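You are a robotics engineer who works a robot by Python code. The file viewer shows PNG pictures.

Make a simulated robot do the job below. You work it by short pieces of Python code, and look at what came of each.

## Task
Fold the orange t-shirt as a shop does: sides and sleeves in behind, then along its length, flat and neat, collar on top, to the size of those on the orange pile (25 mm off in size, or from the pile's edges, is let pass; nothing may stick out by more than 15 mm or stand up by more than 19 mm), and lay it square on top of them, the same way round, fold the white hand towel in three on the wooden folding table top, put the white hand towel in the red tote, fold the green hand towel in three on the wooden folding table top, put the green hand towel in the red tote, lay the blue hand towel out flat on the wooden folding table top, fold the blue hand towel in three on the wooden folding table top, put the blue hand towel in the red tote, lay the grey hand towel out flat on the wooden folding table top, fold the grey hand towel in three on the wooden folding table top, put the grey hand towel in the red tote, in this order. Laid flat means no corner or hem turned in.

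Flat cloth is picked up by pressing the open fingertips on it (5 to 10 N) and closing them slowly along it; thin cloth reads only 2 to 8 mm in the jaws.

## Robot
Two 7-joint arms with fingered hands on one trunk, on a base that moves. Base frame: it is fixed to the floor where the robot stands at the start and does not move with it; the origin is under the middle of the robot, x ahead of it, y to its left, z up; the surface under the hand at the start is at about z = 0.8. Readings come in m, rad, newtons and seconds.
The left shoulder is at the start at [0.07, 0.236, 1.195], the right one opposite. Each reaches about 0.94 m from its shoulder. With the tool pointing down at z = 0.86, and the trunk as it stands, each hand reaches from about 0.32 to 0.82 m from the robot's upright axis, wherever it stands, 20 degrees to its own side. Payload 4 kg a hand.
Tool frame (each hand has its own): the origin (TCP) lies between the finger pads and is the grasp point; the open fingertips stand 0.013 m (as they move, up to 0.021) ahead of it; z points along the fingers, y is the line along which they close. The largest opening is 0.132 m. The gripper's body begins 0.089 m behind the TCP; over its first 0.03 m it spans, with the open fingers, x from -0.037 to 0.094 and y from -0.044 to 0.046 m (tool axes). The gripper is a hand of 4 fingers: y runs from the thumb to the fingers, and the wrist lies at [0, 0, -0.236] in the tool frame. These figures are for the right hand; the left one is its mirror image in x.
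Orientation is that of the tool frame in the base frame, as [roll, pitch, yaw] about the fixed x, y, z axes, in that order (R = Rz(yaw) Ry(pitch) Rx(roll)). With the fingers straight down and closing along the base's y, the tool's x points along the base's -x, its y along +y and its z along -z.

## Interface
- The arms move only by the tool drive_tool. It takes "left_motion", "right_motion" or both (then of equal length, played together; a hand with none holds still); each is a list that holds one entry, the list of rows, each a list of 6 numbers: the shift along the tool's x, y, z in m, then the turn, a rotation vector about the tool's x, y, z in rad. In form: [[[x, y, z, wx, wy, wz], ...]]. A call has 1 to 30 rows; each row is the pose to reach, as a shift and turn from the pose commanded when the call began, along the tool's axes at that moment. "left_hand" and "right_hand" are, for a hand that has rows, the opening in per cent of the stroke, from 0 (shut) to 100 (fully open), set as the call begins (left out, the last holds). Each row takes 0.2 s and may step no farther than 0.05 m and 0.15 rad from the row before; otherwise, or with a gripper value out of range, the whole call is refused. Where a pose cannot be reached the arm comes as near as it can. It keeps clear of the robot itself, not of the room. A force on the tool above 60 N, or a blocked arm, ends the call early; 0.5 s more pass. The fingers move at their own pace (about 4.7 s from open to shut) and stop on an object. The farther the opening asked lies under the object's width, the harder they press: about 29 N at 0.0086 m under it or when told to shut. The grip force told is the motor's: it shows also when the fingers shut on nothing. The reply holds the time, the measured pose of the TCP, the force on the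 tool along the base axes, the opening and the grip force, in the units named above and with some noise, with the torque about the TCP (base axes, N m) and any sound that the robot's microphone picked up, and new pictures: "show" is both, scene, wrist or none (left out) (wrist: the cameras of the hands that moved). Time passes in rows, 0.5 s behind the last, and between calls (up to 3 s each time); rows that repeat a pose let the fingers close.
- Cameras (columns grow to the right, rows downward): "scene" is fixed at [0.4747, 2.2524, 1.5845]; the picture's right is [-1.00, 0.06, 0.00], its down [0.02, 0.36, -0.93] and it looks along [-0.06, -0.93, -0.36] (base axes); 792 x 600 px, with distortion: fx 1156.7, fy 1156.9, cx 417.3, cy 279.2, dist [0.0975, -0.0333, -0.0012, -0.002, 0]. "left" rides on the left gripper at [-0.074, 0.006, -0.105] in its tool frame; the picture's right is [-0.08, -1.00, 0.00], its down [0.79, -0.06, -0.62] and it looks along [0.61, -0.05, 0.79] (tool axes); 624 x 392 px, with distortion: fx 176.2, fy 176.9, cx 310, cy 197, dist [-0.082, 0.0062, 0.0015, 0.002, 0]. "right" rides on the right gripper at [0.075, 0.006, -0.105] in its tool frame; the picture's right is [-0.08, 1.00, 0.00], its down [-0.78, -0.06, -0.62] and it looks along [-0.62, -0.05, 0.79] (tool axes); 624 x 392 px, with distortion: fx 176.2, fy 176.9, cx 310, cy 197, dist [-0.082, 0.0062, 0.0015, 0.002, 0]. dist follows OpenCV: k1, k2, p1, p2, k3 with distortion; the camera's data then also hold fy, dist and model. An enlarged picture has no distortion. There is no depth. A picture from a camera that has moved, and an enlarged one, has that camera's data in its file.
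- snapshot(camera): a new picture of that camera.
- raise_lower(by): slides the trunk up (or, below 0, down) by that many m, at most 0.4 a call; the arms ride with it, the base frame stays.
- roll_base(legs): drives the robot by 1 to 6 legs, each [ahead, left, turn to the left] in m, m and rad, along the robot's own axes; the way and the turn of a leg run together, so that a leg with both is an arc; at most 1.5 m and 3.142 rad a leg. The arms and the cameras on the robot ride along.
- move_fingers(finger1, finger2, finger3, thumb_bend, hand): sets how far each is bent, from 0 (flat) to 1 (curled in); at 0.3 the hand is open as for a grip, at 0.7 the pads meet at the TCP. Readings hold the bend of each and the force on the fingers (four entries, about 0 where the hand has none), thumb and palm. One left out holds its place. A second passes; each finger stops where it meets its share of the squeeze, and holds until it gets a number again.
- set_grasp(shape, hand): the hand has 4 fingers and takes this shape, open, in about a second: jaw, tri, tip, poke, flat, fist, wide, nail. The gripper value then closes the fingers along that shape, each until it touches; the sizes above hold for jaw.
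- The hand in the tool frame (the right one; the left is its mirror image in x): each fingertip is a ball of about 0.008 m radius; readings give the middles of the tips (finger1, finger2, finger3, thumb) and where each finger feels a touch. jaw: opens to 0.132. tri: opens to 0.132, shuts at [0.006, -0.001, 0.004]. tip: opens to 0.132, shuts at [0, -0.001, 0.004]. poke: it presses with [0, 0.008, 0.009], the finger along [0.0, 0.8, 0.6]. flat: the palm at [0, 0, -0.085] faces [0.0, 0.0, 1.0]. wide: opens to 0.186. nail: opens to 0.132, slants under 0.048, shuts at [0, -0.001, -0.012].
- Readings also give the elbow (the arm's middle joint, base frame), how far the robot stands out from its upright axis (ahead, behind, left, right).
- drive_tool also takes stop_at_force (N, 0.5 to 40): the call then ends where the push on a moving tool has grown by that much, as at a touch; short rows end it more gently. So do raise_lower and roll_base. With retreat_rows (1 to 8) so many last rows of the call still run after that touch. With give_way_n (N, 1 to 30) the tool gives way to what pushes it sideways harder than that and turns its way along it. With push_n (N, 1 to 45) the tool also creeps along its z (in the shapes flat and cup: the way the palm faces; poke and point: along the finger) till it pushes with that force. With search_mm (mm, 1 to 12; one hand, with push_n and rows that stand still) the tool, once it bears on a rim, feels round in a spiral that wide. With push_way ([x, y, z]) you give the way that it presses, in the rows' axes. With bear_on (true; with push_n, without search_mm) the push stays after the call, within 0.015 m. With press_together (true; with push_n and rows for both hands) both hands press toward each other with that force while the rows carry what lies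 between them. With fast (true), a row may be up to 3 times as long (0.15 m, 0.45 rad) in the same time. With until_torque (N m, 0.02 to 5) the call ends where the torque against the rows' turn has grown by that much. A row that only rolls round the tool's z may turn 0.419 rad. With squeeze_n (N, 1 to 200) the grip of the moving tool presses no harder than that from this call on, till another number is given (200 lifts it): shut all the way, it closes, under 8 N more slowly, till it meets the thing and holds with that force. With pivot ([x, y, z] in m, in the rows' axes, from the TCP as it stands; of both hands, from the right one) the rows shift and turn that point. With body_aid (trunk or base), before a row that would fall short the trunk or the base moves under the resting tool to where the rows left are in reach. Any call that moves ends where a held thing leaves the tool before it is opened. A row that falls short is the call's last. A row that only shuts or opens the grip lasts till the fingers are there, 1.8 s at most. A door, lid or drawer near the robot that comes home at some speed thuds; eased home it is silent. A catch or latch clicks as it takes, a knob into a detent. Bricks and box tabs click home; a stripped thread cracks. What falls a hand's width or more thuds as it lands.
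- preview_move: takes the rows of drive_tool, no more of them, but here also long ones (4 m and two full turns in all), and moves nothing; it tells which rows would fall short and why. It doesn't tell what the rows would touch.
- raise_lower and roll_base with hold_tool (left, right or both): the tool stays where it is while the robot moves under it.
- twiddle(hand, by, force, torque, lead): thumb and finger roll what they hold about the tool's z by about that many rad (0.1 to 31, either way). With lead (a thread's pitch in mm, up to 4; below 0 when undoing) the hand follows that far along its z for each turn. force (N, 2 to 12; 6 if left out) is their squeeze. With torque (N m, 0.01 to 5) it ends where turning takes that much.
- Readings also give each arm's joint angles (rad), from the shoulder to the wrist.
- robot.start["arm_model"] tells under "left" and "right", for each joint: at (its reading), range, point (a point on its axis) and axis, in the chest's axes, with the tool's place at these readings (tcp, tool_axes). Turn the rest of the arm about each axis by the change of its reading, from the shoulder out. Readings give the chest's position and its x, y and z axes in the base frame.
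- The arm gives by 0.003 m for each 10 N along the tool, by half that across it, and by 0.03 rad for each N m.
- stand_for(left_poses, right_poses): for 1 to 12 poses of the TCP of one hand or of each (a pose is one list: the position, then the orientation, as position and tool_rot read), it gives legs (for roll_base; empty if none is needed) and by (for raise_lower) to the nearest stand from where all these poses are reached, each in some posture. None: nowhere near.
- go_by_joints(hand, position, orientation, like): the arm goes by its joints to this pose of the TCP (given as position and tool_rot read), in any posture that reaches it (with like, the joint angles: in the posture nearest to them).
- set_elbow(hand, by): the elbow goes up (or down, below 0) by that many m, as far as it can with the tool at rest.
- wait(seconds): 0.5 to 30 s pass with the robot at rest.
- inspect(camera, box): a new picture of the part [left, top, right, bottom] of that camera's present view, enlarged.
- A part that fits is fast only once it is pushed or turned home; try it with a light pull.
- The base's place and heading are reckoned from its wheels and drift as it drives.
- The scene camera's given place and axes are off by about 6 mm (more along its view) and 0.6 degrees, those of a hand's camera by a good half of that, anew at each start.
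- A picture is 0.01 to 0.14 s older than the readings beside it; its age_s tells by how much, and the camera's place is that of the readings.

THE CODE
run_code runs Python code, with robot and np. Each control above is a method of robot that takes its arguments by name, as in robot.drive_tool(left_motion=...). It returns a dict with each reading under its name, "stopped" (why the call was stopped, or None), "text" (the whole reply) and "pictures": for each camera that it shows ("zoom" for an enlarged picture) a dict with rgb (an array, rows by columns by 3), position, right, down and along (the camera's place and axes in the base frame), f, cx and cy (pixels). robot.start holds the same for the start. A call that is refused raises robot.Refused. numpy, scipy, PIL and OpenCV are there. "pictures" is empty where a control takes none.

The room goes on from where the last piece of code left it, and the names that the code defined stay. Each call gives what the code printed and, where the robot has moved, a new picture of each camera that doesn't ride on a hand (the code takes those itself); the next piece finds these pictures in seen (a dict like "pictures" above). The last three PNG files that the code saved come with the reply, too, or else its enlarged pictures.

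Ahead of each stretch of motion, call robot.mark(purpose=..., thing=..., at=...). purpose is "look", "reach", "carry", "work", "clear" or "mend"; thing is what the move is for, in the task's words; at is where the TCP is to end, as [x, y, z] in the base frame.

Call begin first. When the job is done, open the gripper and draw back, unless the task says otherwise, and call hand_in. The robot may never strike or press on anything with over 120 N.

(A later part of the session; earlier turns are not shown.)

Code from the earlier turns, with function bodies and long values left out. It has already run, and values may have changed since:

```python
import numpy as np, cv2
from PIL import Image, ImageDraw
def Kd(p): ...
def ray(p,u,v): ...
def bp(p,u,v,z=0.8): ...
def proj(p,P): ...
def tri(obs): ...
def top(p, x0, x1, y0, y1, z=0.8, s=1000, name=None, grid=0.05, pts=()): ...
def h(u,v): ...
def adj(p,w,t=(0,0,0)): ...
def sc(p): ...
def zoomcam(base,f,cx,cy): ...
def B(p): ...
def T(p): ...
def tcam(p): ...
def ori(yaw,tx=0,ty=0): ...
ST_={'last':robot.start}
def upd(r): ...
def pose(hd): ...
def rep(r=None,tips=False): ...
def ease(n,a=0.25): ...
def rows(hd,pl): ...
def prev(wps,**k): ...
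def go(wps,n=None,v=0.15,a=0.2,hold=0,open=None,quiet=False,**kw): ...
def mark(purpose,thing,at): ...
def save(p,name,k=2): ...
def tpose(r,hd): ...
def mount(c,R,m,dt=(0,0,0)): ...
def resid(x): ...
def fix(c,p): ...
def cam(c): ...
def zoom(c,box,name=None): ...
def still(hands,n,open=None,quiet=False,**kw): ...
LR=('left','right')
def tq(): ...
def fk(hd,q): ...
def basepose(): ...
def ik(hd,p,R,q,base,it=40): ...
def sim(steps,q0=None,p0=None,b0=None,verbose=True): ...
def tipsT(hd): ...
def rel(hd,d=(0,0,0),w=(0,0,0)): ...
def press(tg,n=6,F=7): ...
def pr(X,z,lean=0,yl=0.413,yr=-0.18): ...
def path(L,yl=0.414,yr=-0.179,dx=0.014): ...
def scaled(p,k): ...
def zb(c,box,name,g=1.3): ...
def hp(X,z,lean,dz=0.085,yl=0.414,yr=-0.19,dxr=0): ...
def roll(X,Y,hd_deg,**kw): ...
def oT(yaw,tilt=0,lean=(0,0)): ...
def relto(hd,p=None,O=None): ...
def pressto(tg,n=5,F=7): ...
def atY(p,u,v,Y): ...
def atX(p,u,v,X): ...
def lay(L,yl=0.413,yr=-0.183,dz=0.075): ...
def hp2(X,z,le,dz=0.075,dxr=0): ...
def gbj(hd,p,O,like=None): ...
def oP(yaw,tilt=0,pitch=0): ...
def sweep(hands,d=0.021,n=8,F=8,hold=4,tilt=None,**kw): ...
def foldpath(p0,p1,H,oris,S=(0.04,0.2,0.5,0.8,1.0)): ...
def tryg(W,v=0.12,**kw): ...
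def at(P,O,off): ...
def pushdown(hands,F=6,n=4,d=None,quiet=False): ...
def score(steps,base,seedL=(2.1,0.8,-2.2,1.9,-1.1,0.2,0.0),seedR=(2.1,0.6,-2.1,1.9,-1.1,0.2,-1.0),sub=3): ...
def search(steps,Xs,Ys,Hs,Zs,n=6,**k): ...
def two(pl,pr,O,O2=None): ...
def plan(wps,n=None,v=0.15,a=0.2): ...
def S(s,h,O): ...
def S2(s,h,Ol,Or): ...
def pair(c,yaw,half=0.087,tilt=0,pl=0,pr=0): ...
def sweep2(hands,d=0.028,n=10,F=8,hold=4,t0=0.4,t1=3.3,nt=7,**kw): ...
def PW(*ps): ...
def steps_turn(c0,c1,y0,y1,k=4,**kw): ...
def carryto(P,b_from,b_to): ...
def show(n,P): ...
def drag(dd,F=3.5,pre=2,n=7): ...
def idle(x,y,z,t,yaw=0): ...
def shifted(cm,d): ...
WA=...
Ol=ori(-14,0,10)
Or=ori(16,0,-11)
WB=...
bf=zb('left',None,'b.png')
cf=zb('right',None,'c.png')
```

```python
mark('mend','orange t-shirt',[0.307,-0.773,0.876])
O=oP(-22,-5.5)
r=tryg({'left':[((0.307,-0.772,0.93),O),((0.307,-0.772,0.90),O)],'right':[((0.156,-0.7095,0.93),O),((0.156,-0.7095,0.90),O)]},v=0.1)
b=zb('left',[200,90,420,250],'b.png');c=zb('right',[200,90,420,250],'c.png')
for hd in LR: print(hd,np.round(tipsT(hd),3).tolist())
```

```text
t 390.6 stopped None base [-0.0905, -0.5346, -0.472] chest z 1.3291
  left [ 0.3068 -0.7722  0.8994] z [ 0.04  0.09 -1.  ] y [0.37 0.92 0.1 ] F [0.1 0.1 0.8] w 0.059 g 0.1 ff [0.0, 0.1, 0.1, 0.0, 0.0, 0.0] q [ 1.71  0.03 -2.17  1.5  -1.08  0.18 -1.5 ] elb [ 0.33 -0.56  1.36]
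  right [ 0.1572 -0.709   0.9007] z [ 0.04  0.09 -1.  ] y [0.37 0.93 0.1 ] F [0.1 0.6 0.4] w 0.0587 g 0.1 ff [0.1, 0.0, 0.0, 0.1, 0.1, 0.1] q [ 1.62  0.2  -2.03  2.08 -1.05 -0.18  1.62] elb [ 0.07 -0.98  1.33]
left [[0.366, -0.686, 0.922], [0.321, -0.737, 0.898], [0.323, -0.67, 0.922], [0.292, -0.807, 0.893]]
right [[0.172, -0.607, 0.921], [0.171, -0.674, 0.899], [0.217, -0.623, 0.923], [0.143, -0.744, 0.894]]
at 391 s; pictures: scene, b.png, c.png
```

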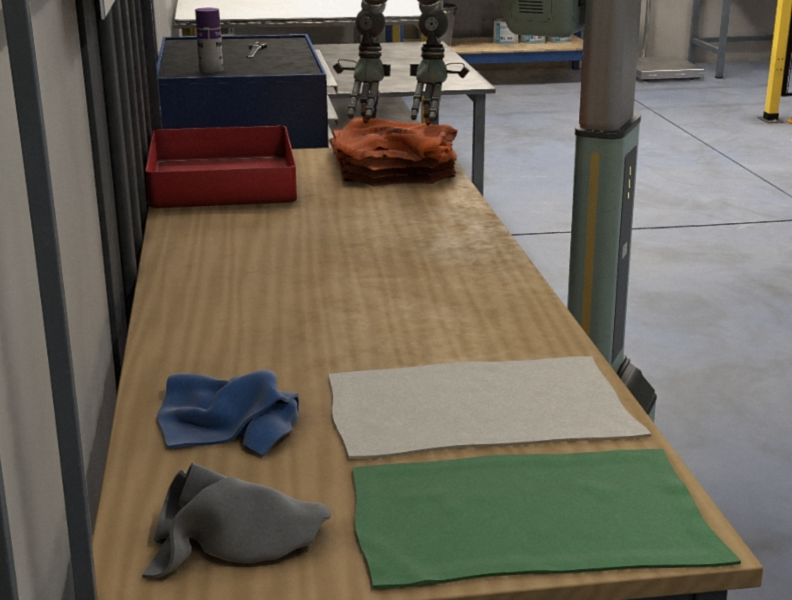

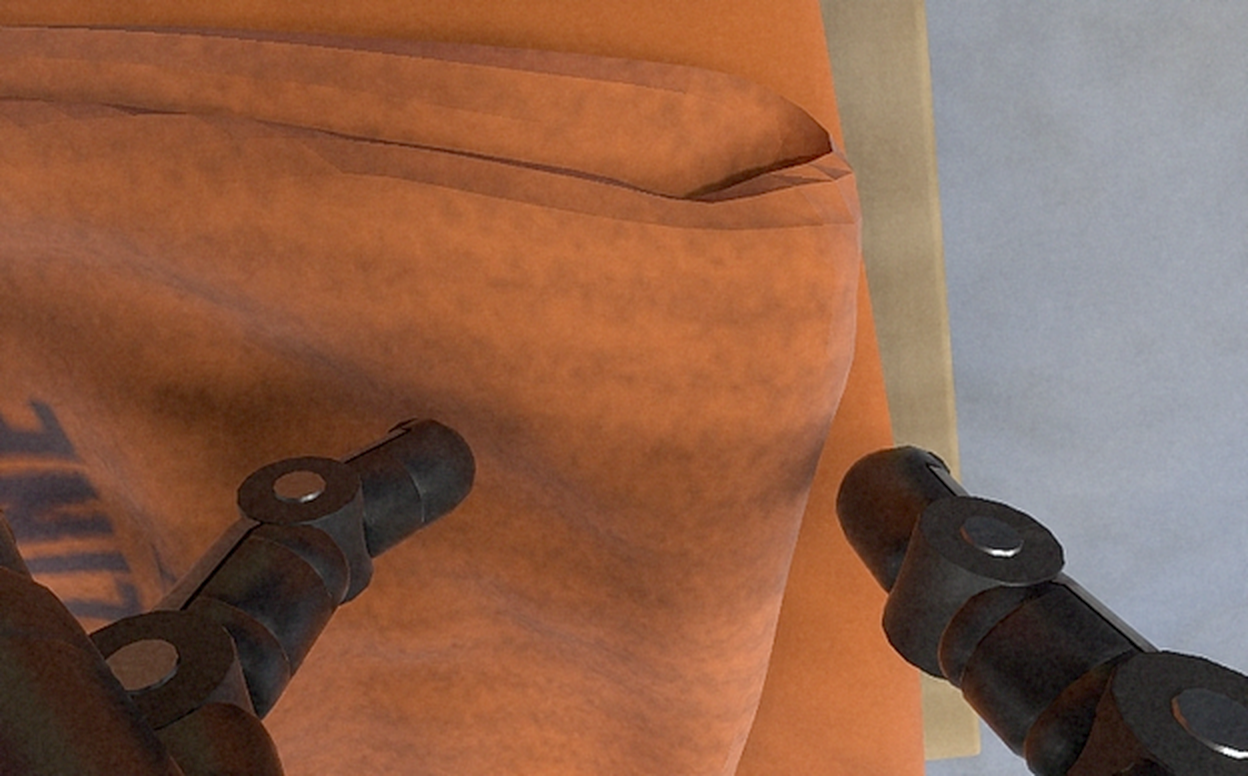

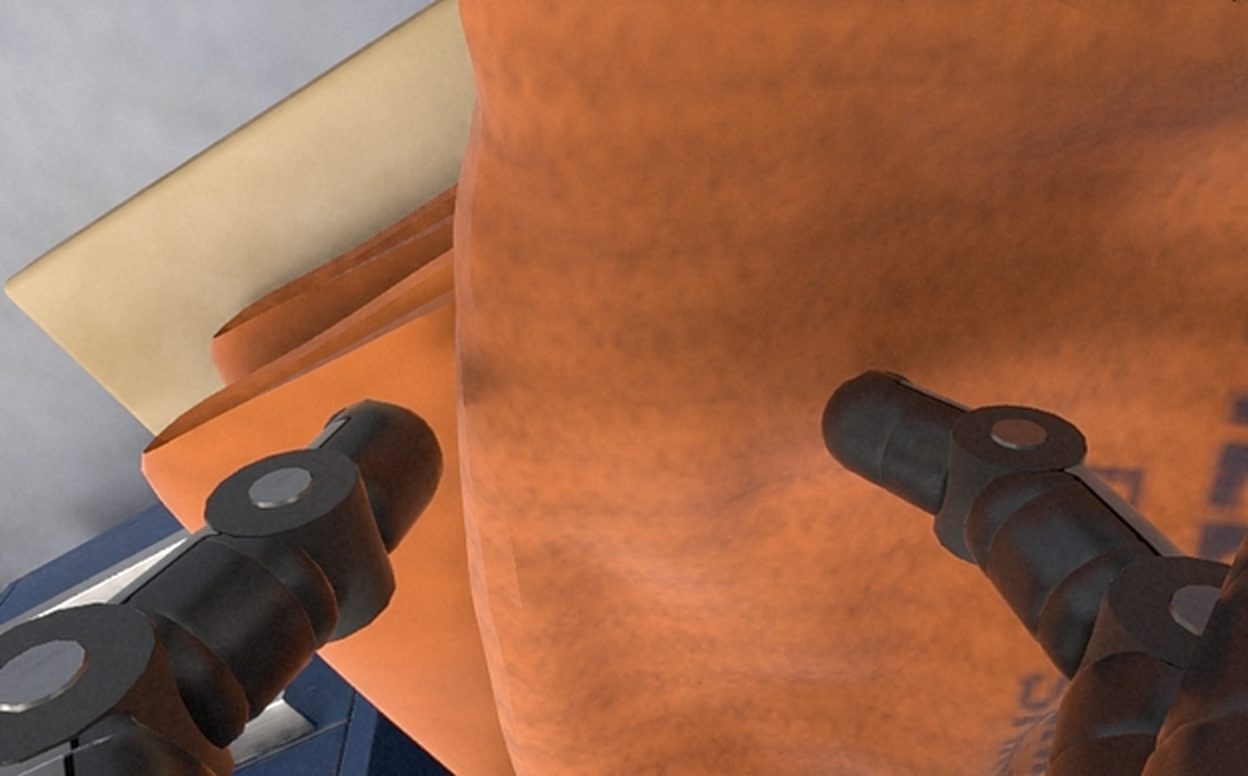

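```python
n_=np.array([-0.375,-0.927,0])
for hd,cm,pts in (('left',b,[(850,370),(830,425),(812,480)]),('right',c,[(455,280),(458,370),(462,450)])):
    th=tipsT(hd)[3]
    for z in (0.873,):
        P=[bp(cm,u,v,z) for u,v in pts];print(hd,np.round(P,3).tolist(),[round(float((np.array(th)-p)@n_),4) for p in P])
print(bp(b,880,370,0.852).round(3),bp(c,400,327,0.86).round(3))
```

```text
left [[0.306, -0.806, 0.873], [0.296, -0.801, 0.873], [0.285, -0.795, 0.873]] [0.0071, 0.008, 0.0085]
right [[0.131, -0.726, 0.873], [0.145, -0.734, 0.873], [0.16, -0.743, 0.873]] [0.0128, 0.01, 0.0074]
[ 0.294 -0.812  0.852] [ 0.138 -0.743  0.86 ]
at 391 s; pictures: none, as the robot has not moved
```

```python
O=oP(-22,-5.5)
go({'left':[((0.305,-0.778,0.898),O),((0.305,-0.778,0.879),O)],'right':[((0.156,-0.7145,0.898),O),((0.156,-0.7145,0.879),O)]},v=0.05,quiet=True)
pressto({'left':(None,O),'right':(None,O)},n=5,F=8)
b=zb('left',[215,110,405,250],'b.png');c=zb('right',[215,105,405,245],'c.png')
```

```text
t 393.4 stopped None base [-0.0905, -0.5346, -0.472] chest z 1.3281
  left [ 0.3049 -0.7779  0.8767] z [ 0.03  0.09 -1.  ] y [0.38 0.92 0.1 ] F [ 1.2 -0.9  5.3] w 0.0596 g 0.1 ff [0.1, 0.0, 0.0, 0.0, 0.1, 0.1] q [ 1.66  0.   -2.19  1.44 -1.06  0.18 -1.52] elb [ 0.33 -0.57  1.34]
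  right [ 0.1561 -0.7137  0.8731] z [ 0.03  0.09 -1.  ] y [0.37 0.92 0.1 ] F [-0.4  1.   4.5] w 0.0592 g 0.0 ff [0.1, 0.0, 0.0, 0.0, 1.3, 0.1] q [ 1.58  0.2  -2.08  2.03 -1.   -0.21  1.57] elb [ 0.06 -0.98  1.32]
   left tool torque [-0.16  0.02  0.02] tool F [-1.4  0.1 -5.3]
   right tool torque [ 0.08 -0.   -0.03] tool F [ 0.8  1.3 -4.4]
at 393 s; pictures: scene, b.png, c.png
```

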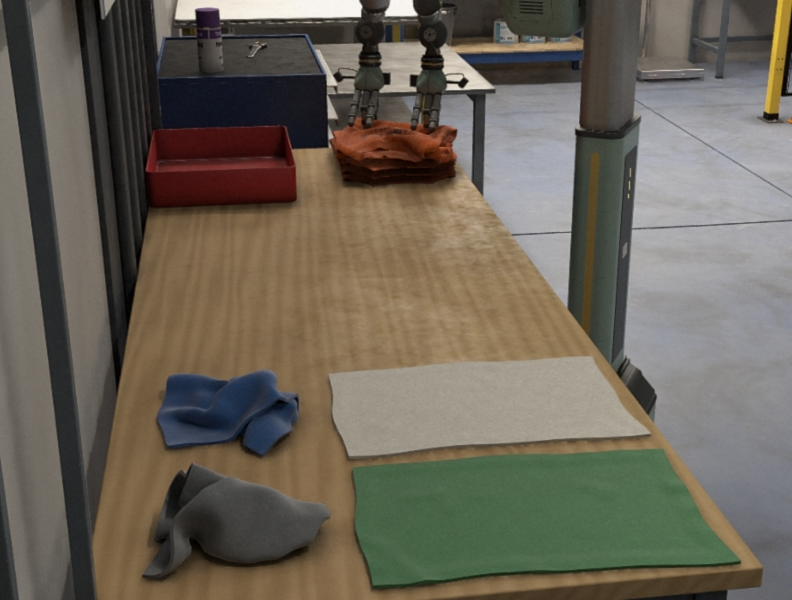

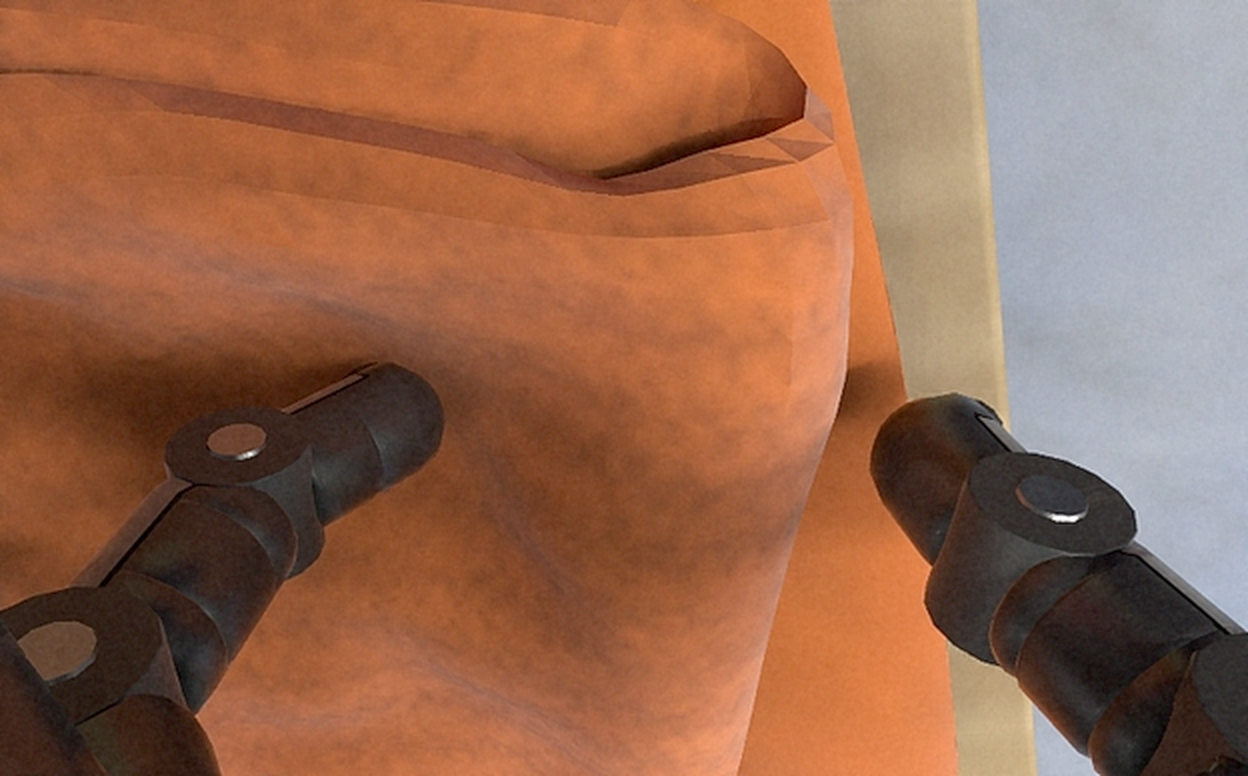

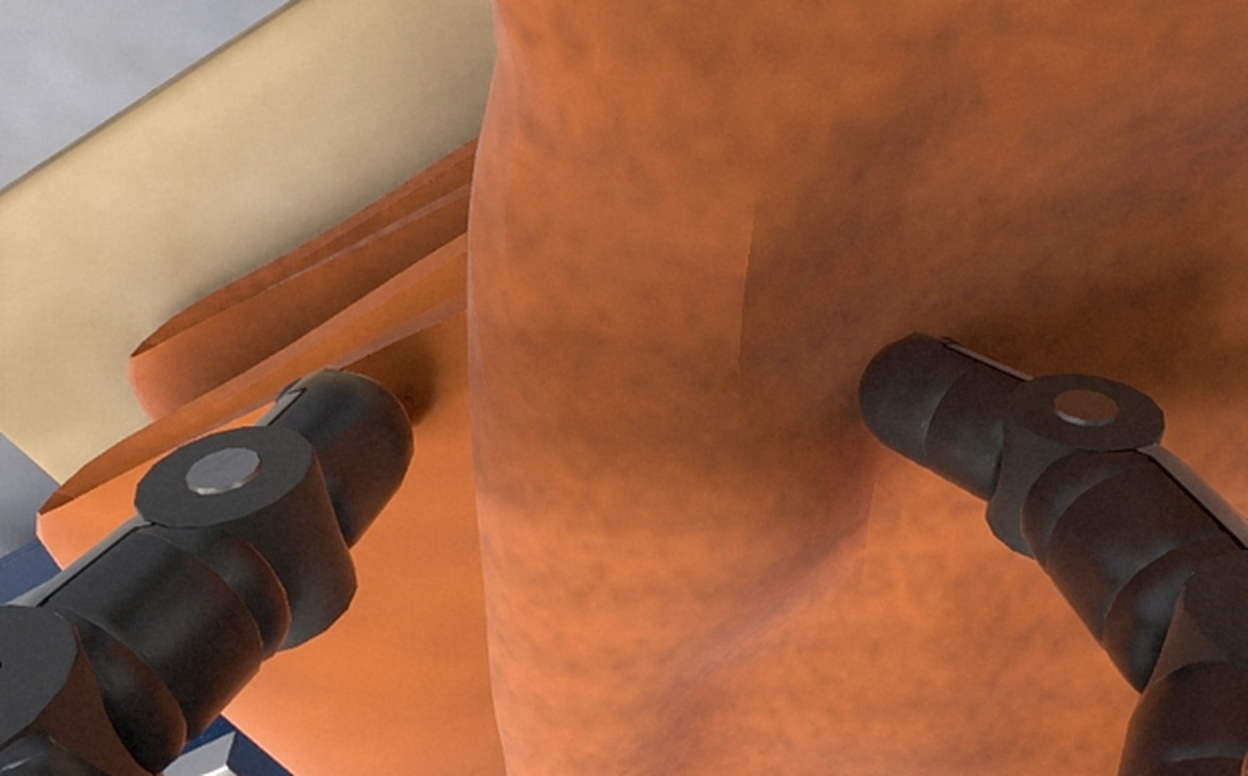

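```python
rep(tips=True)
zb('left',None,'l.png',1.0); zb('right',None,'r.png',1.0); zb('scene',[315,85,475,198],'s.png',1.0)
```

```text
t 393.4 stopped None base [-0.0905, -0.5346, -0.472] chest z 1.3281
  left [ 0.3049 -0.7779  0.8767] z [ 0.03  0.09 -1.  ] y [0.38 0.92 0.1 ] F [ 1.2 -0.9  5.3] w 0.0596 g 0.1 ff [0.1, 0.0, 0.0, 0.0, 0.1, 0.1] q [ 1.66  0.   -2.19  1.44 -1.06  0.18 -1.52] elb [ 0.33 -0.57  1.34]
    tips [[-0.0228, 0.1035, -0.0118], [0.0, 0.0385, 0.0047], [0.0231, 0.1029, -0.0123], [0.0005, -0.0386, 0.0026]] [0.01, 0.52, 0.0, 0.52]
  right [ 0.1561 -0.7137  0.8731] z [ 0.03  0.09 -1.  ] y [0.37 0.92 0.1 ] F [-0.4  1.   4.5] w 0.0592 g 0.0 ff [0.1, 0.0, 0.0, 0.0, 1.3, 0.1] q [ 1.58  0.2  -2.08  2.03 -1.   -0.21  1.57] elb [ 0.06 -0.98  1.32]
    tips [[0.0233, 0.1014, -0.0101], [0.0006, 0.0386, 0.0059], [-0.0235, 0.1035, -0.0123], [0.0, -0.0385, 0.0032]] [0.02, 0.52, 0.01, 0.52]
at 393 s; pictures: l.png, r.png, s.png
```

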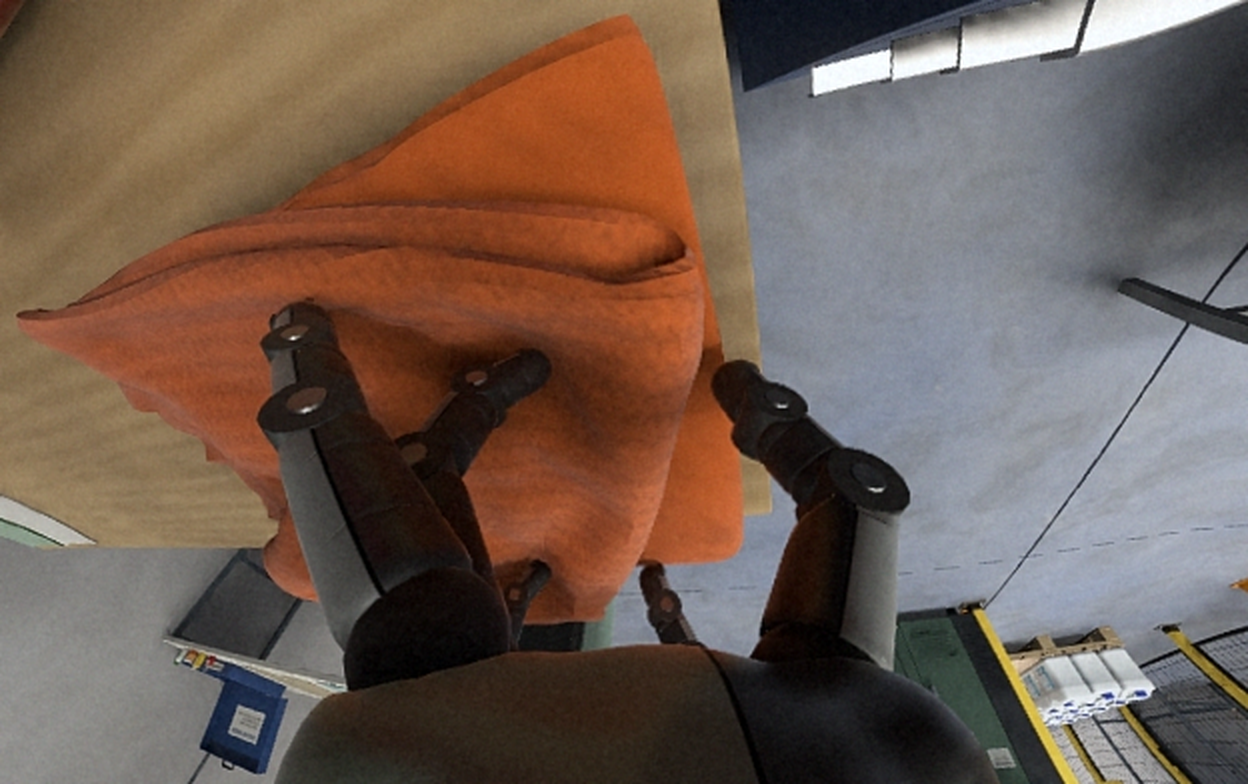

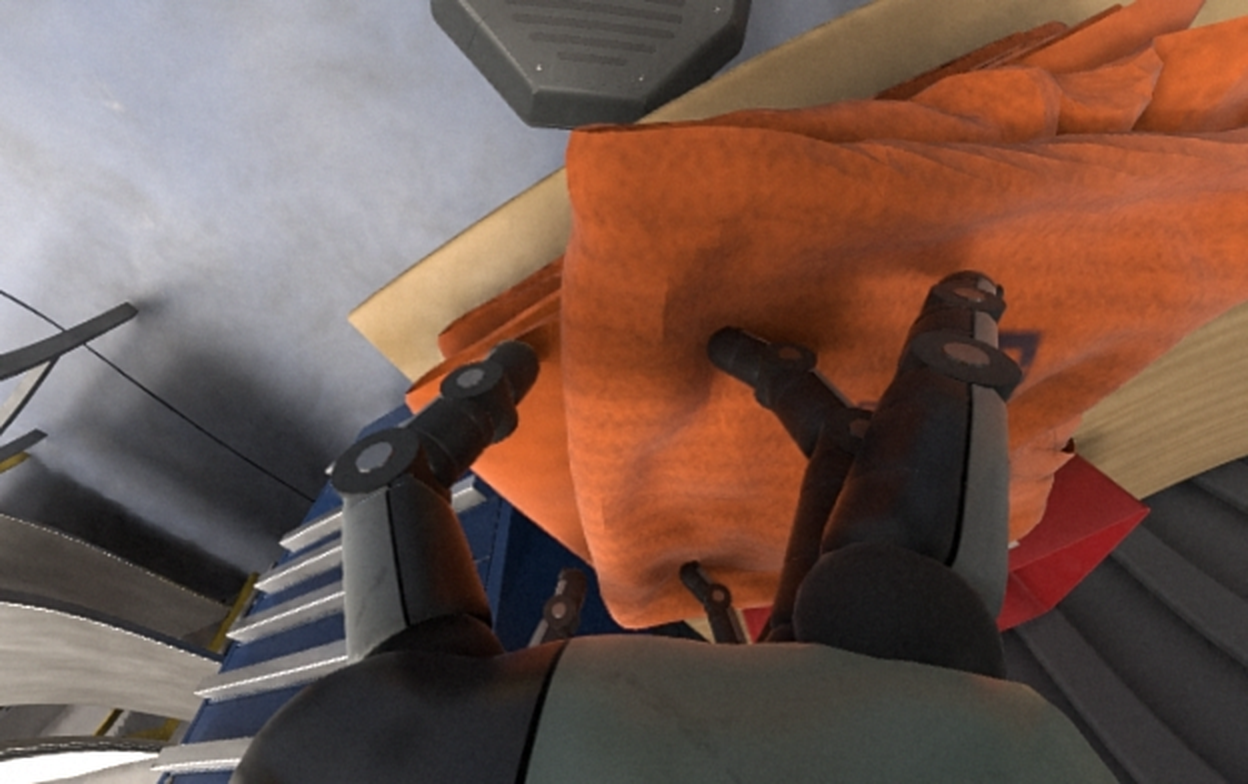

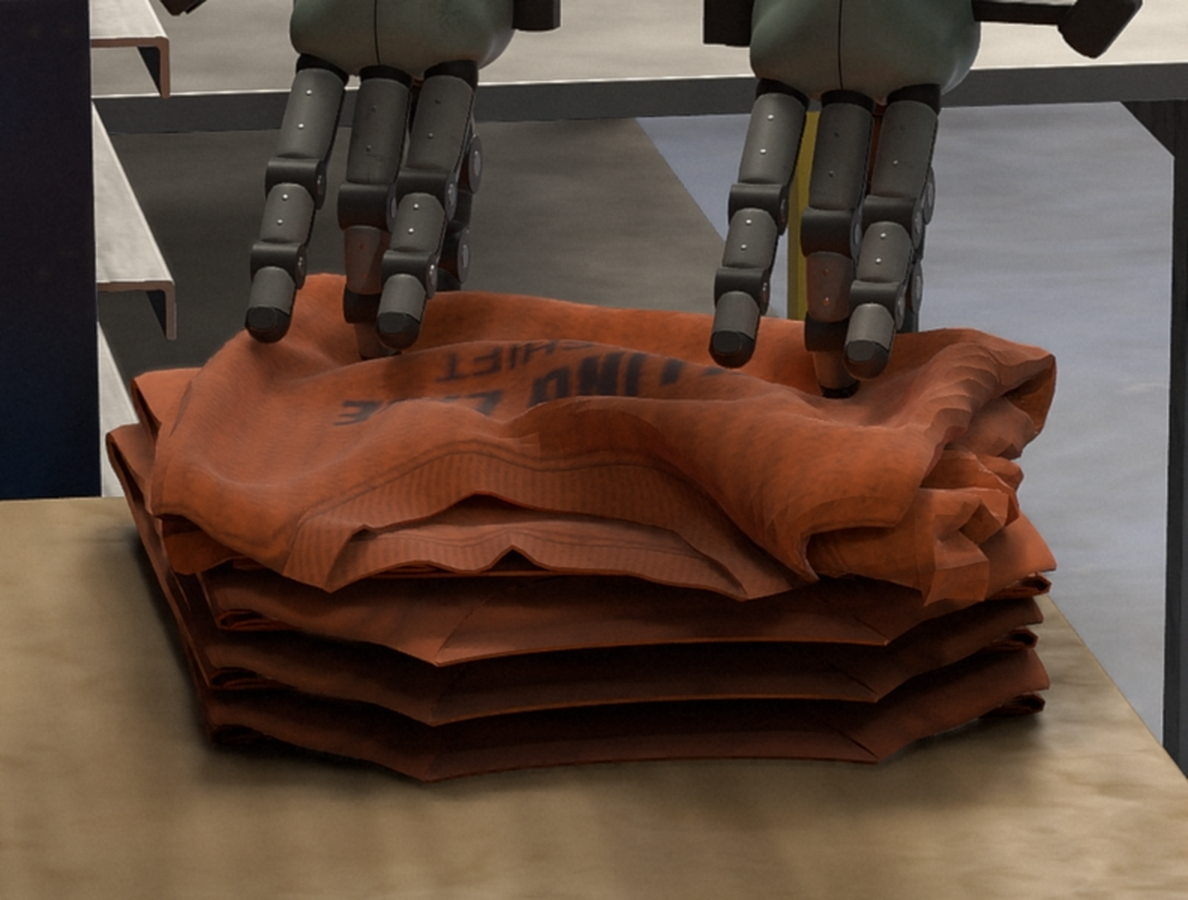

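```python
mark('mend','orange t-shirt',(0.24,-0.72,0.875))
sweep2(LR,d=-0.027,n=11,t0={'left':-2.0,'right':-0.3},t1={'left':-4.5,'right':-3.3})
zb('left',[215,110,405,250],'l.png'); zb('right',[215,105,405,245],'r.png'); zb('scene',[315,85,475,198],'s.png',1.0)
```

```text
t 396.9 stopped None base [-0.0905, -0.5346, -0.472] chest z 1.3281
  left [ 0.3155 -0.7522  0.8772] z [ 0.06  0.16 -0.99] y [0.37 0.91 0.17] F [-0.9  0.7  8.1] w 0.0152 g 28.4 ff [0.1, 0.0, 0.0, 0.0, 0.0, 0.1] q [ 1.68  0.   -2.22  1.45 -1.11  0.18 -1.52] elb [ 0.33 -0.57  1.35]
    tips [[-0.0231, 0.0819, 0.0014], [-0.0001, 0.011, 0.0016], [0.0236, 0.086, 0.0003], [0.0001, -0.0109, 0.0013]] [0.22, 0.7, 0.18, 0.67]
  right [ 0.1675 -0.6879  0.8742] z [ 0.06  0.15 -0.99] y [0.37 0.91 0.16] F [1.1 0.5 7.8] w 0.0143 g 29.0 ff [0.0, 0.0, 0.0, 0.1, 0.1, 0.0] q [ 1.55  0.18 -2.05  2.01 -0.97 -0.22  1.57] elb [ 0.07 -0.97  1.31]
    tips [[0.023, 0.0881, -0.0014], [0.0006, 0.0136, 0.0028], [-0.0231, 0.0818, 0.0029], [0.0001, -0.0105, 0.0019]] [0.15, 0.68, 0.24, 0.68]
at 397 s; pictures: scene, l.png, r.png, s.png
```

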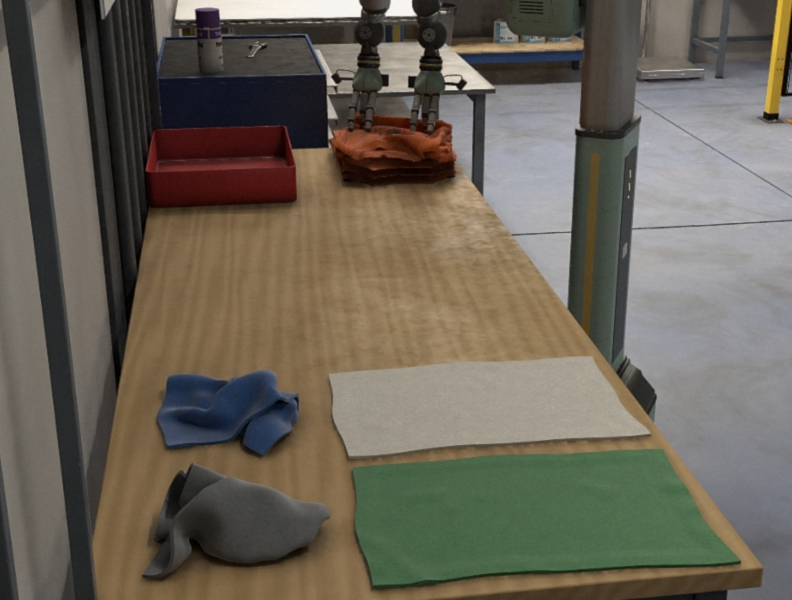

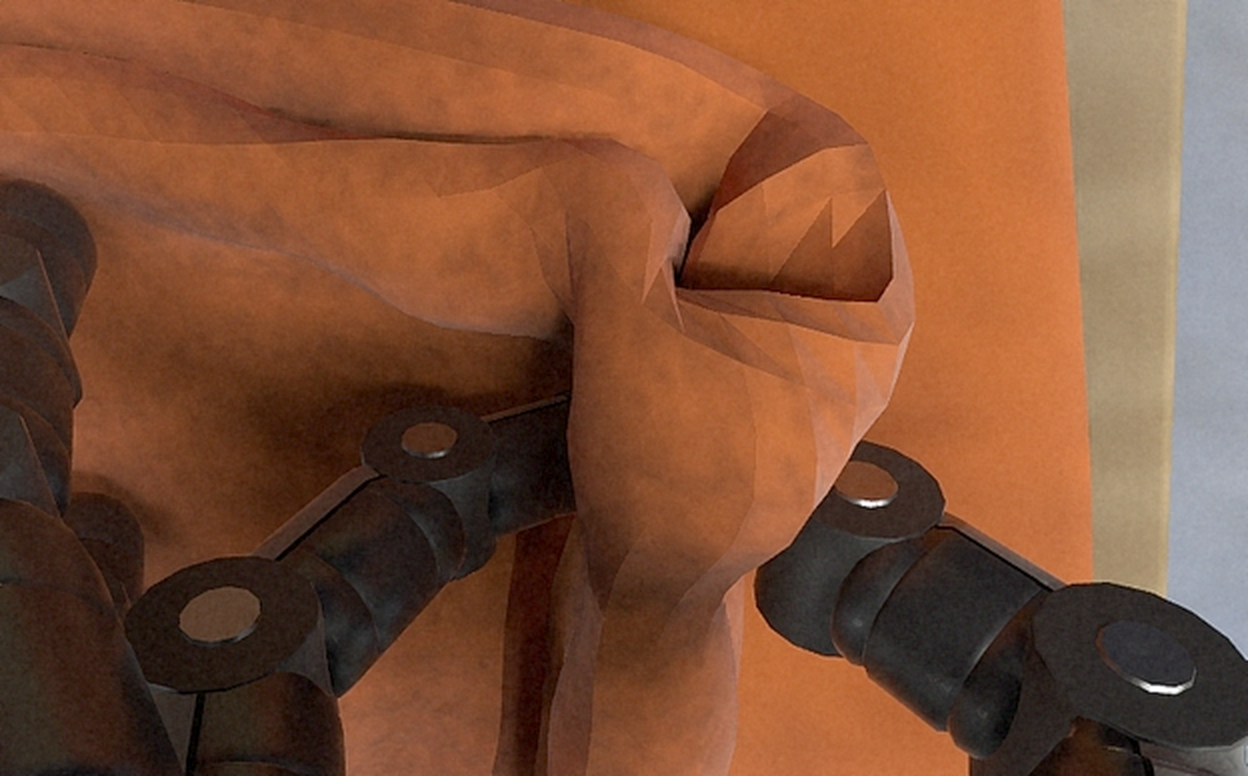

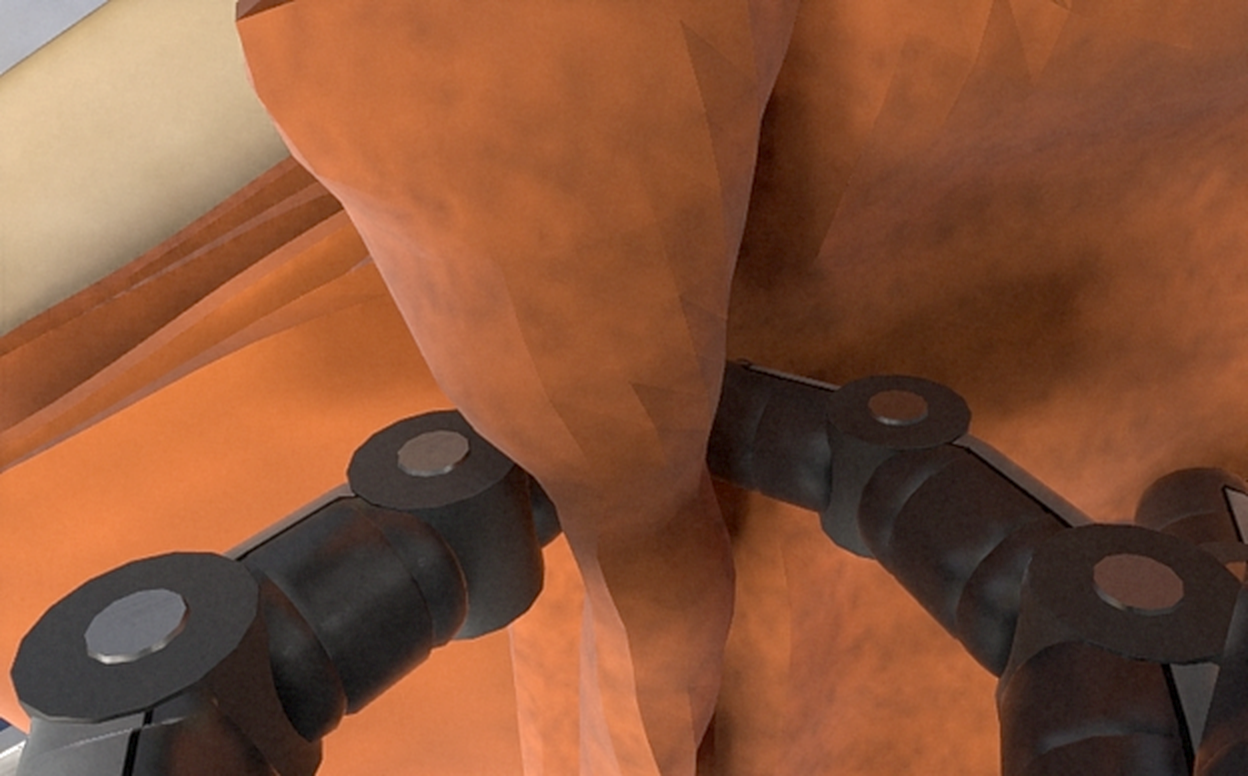

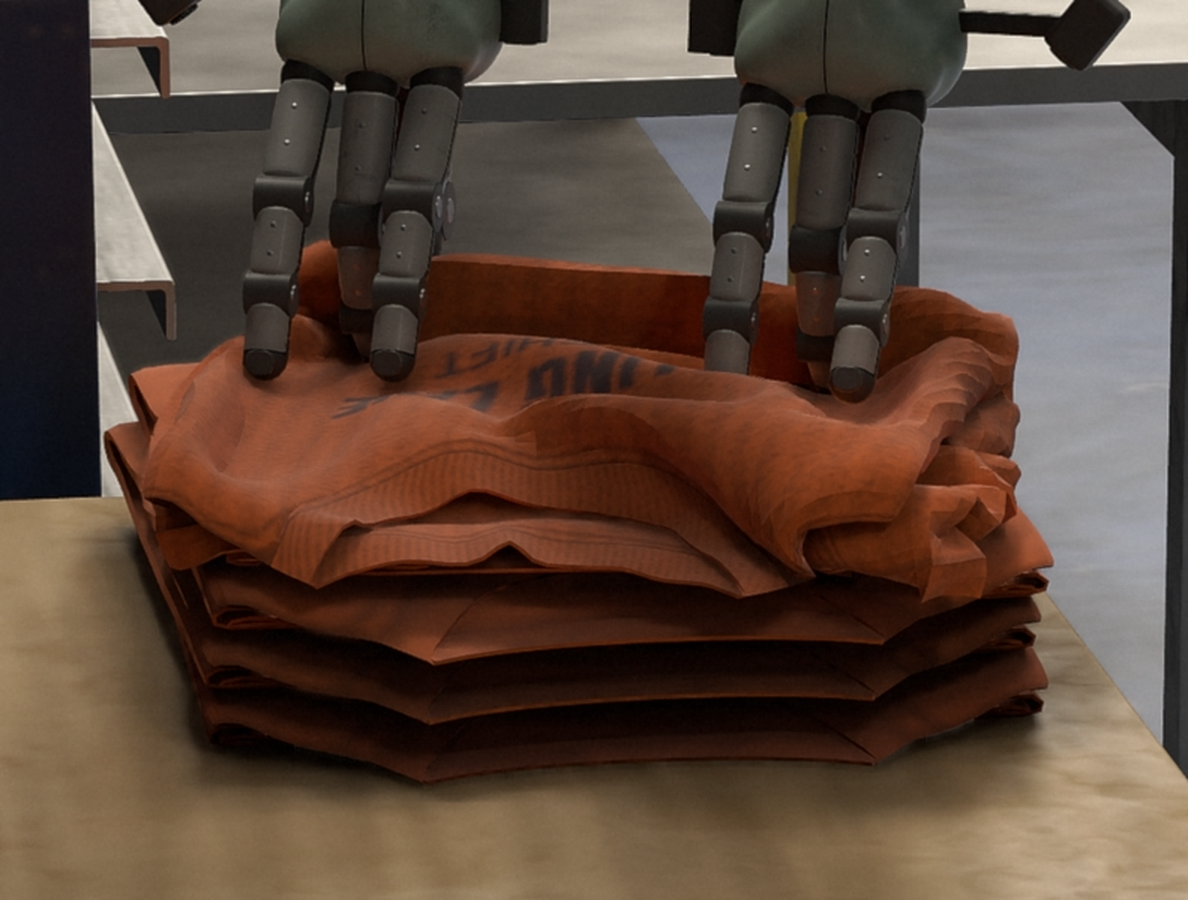

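```python
pl_,pr_=pose('left')[0],pose('right')[0]
print(pl_,pr_,np.linalg.norm(pl_-pr_)/2,np.degrees(np.arctan2((pl_-pr_)[1],(pl_-pr_)[0])))
```

```text
[ 0.31549382 -0.75222383  0.8772    ] [ 0.16745776 -0.68790848  0.8742    ] 0.08071576673736057 -23.482887742267103
at 397 s; pictures: none, as the robot has not moved
```

```python
import time
HALF=0.0807
qL=ST_['last']['left_joint angles'];qR=ST_['last']['right_joint angles']
t0=time.time()
for (a_,b_) in ((0,0),(-8,8),(10,10),(-10,-10)):
    steps=[pair((0.266,-0.45,1.19),0,HALF,0,a_,b_),pair((0.266,-0.595,1.04),0,HALF,-10,a_,b_),pair((0.266,-0.763,0.895),0,HALF,-35,a_,b_),pair((0.266,-0.82,0.9),0,HALF,-20,a_,b_)]
    print(a_,b_);res=search(steps,[-0.3,-0.2,-0.1],[-0.4,-0.5,-0.6,-0.7],[-40,-25,-10,10],[1.33,1.45],n=3,seedL=qL,seedR=qR,sub=1)
    print(time.time()-t0)
```

```text
0 0
[0.028 0.02  0.091] (-0.1, -0.5, -40, 1.33) {'left': [1.6, -0.3, -2.4, 0.8, -1.3, 0.7, -1.4], 'right': [1.9, 0.3, -2.5, 1.8, -0.4, 0.3, 0.8]}
[0.032 0.02  0.139] (-0.1, -0.6, -25, 1.33) {'left': [2.9, 1.1, -2.5, 2.4, -1.4, 0.6, -1.6], 'right': [2.6, -0.4, -1.6, 1.7, -0.7, 0.8, 2.1]}
[0.034 0.02  0.16 ] (-0.3, -0.5, -25, 1.45) {'left': [2.1, 0.7, -2.3, 1.6, -1.2, 0.4, -1.9], 'right': [1.8, -0.4, -1.6, 1.2, -1.4, 0.2, 1.2]}
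2.628307819366455
-8 8
[0.027 0.02  0.057] (-0.1, -0.5, -40, 1.33) {'left': [1.6, -0.3, -2.4, 0.9, -1.3, 0.5, -1.3], 'right': [1.9, 0.2, -2.5, 1.7, -0.5, 0.5, 0.9]}
[0.031 0.02  0.065] (-0.2, -0.5, 10, 1.33) {'left': [1.8, -0.4, -1.8, 1.1, -1.4, 0.1, -1.9], 'right': [1.9, 0.9, -1.9, 2.3, -1.2, 0.2, 1.6]}
[0.033 0.02  0.073] (-0.2, -0.5, 10, 1.45) {'left': [1.4, -0.4, -1.7, 0.9, -1.4, -0.3, -2.0], 'right': [1.7, 0.8, -2.1, 2.2, -1.0, -0.0, 1.5]}
5.270359039306641
10 10
[0.03  0.02  0.087] (-0.1, -0.5, 10, 1.33) {'left': [1.8, -0.4, -1.9, 1.2, -1.4, 0.5, -1.8], 'right': [1.5, 0.9, -1.4, 2.5, -1.4, 0.2, 1.8]}
[0.034 0.02  0.111] (-0.2, -0.4, -10, 1.33) {'left': [2.0, -0.4, -2.5, 1.0, -0.7, 1.1, -1.4], 'right': [1.9, 0.6, -2.0, 2.0, -1.2, 0.4, 1.2]}
[0.034 0.02  0.119] (-0.1, -0.5, 10, 1.45) {'left': [1.5, -0.4, -1.9, 1.1, -1.4, 0.2, -1.9], 'right': [1.6, 0.8, -2.0, 2.4, -1.1, -0.2, 1.7]}
7.893439292907715
-10 -10
[0.024 0.02  0.125] (-0.1, -0.6, -25, 1.33) {'left': [1.7, -0.4, -2.3, 1.1, -1.3, 0.3, -1.2], 'right': [1.8, 0.6, -2.5, 2.2, -0.4, -0.2, 0.9]}
[0.031 0.02  0.157] (-0.3, -0.4, -40, 1.33) {'left': [2.4, 0.9, -2.3, 1.8, -1.4, 0.3, -1.7], 'right': [2.2, -0.4, -1.7, 1.3, -1.3, 0.5, 1.1]}
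[0.032 0.02  0.161] (-0.1, -0.5, -40, 1.33) {'left': [2.9, 1.0, -2.4, 2.5, -1.4, 0.6, -1.2], 'right': [2.5, -0.4, -1.4, 1.9, -1.0, 0.6, 1.8]}
10.486940622329712
at 397 s; pictures: none, as the robot has not moved
```

```python
b=basepose();print(b)
P1=pair((0.248,-0.70,0.94),-21,HALF,-6);P2=pair((0.262,-0.63,1.06),-12,HALF,-2);P3=pair((0.266,-0.58,1.21),0,HALF,0)
sim([(None,P1),(None,P2),(None,P3)])
prev(PW(P1,P2,P3))
# candidates for the second stand
steps=[pair((0.266,-0.60,1.04),0,HALF,-10),pair((0.266,-0.70,0.965),0,HALF,-30),pair((0.266,-0.763,0.897),0,HALF,-45),pair((0.266,-0.83,0.91),0,HALF,-30)]
res=search(steps,[-0.25,-0.18,-0.1],[-0.5,-0.6,-0.7,-0.8],[-45,-32,-20,-5],[1.25,1.33],n=8,seedL=qL,seedR=qR,sub=1)
```

```text
[ -0.13903711  -0.52407642 -32.29360793   1.3281    ]
base [ -0.14  -0.52 -32.29   1.33] gap 0.13 | l err 0.000 q [1.8, 0.2, -2.2, 1.7, -1.1, 0.2, -1.5] elb [0.35, -0.51, 1.39] | r err 0.000 q [1.7, 0.1, -1.9, 2.0, -1.1, -0.1, 1.7] elb [0.08, -0.95, 1.36]
base [ -0.14  -0.52 -32.29   1.33] gap 0.14 | l err 0.000 q [2.1, 0.5, -2.1, 2.0, -1.2, 0.3, -1.4] elb [0.36, -0.39, 1.47] | r err 0.000 q [2.0, -0.1, -1.8, 2.0, -1.2, 0.3, 1.7] elb [0.09, -0.88, 1.46]
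base [ -0.14  -0.52 -32.29   1.33] gap 0.13 | l err 0.000 q [2.5, 0.7, -2.1, 2.1, -1.3, 0.6, -1.3] elb [0.3, -0.29, 1.55] | r err 0.000 q [2.3, -0.1, -1.6, 1.9, -1.2, 0.7, 1.5] elb [0.03, -0.83, 1.57]
every row is in reach
left fingertips at the last pose, as now bent (base frame): [[0.415, -0.466, 1.204], [0.398, -0.536, 1.205], [0.369, -0.466, 1.205], [0.4, -0.557, 1.206]]
right fingertips at the last pose, as now bent (base frame): [[0.207, -0.474, 1.207], [0.237, -0.548, 1.203], [0.254, -0.48, 1.201], [0.239, -0.571, 1.204]]
[0.    0.02  0.117] (-0.1, -0.6, -45, 1.25) {'left': [1.9, -0.0, -2.4, 1.4, -1.3, 0.7, -1.2], 'right': [1.6, 0.4, -1.9, 1.9, -0.9, 0.4, 0.8]}
[0.002 0.02  0.122] (-0.1, -0.6, -45, 1.33) {'left': [1.7, -0.0, -2.4, 1.3, -1.3, 0.6, -1.2], 'right': [1.5, 0.3, -2.0, 1.8, -0.8, 0.3, 0.7]}
[0.005 0.02  0.121] (-0.1, -0.7, -32, 1.25) {'left': [1.9, -0.1, -2.3, 1.6, -1.3, 0.6, -1.2], 'right': [1.9, 0.3, -2.2, 2.2, -0.5, 0.2, 1.2]}
[0.013 0.02  0.111] (-0.1, -0.7, -20, 1.25) {'left': [1.9, -0.4, -2.3, 1.3, -1.3, 0.7, -1.4], 'right': [1.5, 0.7, -1.8, 2.3, -0.9, 0.0, 1.2]}
[0.023 0.02  0.098] (-0.1, -0.6, -32, 1.25) {'left': [1.8, -0.4, -2.5, 1.1, -1.4, 0.9, -1.4], 'right': [1.6, 0.7, -1.8, 2.1, -1.0, 0.3, 0.9]}
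[0.022 0.02  0.114] (-0.1, -0.7, -20, 1.33) {'left': [1.7, -0.4, -2.4, 1.2, -1.4, 0.6, -1.4], 'right': [1.5, 0.7, -2.0, 2.2, -0.7, -0.1, 1.0]}
[0.022 0.02  0.1  ] (-0.1, -0.8, -5, 1.25) {'left': [1.9, -0.4, -2.3, 1.4, -1.4, 0.6, -1.5], 'right': [1.5, 0.7, -1.8, 2.5, -0.9, -0.3, 1.5]}
[0.025 0.02  0.124] (-0.1, -0.7, -32, 1.33) {'left': [1.7, -0.1, -2.4, 1.4, -1.3, 0.5, -1.2], 'right': [1.4, 0.5, -1.9, 2.0, -0.9, -0.0, 0.9]}
at 397 s; pictures: scene
```

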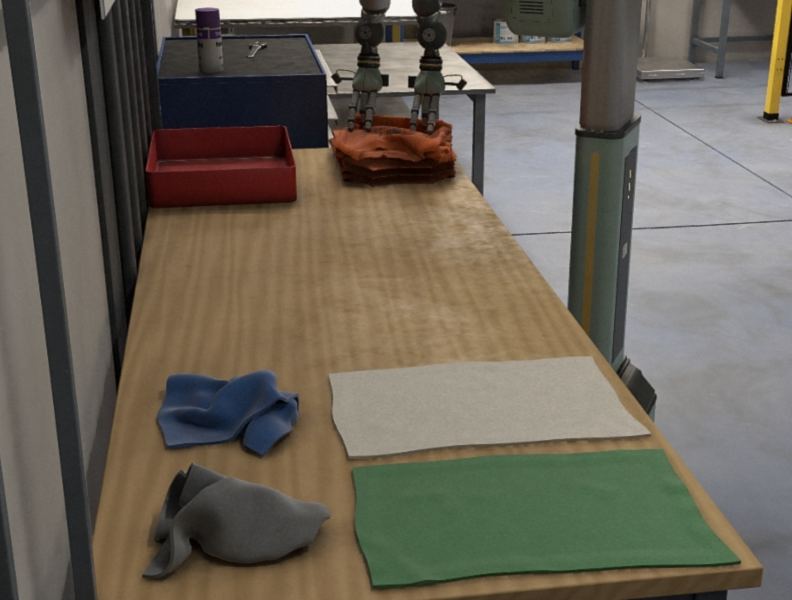

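```python
mark('mend','orange t-shirt',(0.266,-0.58,1.21))
tryg(PW(P1,P2,P3),v=0.13)
zb('scene',[290,0,510,200],'s.png',1.2);zb('left',None,'l.png'); zb('right',None,'r.png')
```

```text
t 402.0 stopped None base [-0.0905, -0.5346, -0.472] chest z 1.3282
  left [ 0.3472 -0.5808  1.2068] z [ 0.  0. -1.] y [0.01 1.   0.  ] F [ 0.2 -0.1 -0.3] w 0.0141 g 29.1 ff [0.0, 0.0, 0.0, 0.0, 0.0, 0.0] q [ 2.53  0.67 -2.17  2.1  -1.28  0.65 -1.29] elb [ 0.3  -0.29  1.55]
  right [ 0.186  -0.5795  1.2052] z [-0.01 -0.   -1.  ] y [-0.  1. -0.] F [ 0.2  0.3 -1.1] w 0.0136 g 29.1 ff [0.1, 0.1, 0.1, 0.0, 0.0, 0.0] q [ 2.34 -0.1  -1.59  1.89 -1.18  0.69  1.55] elb [ 0.04 -0.83  1.57]
at 403 s; pictures: scene, s.png, l.png, r.png
```

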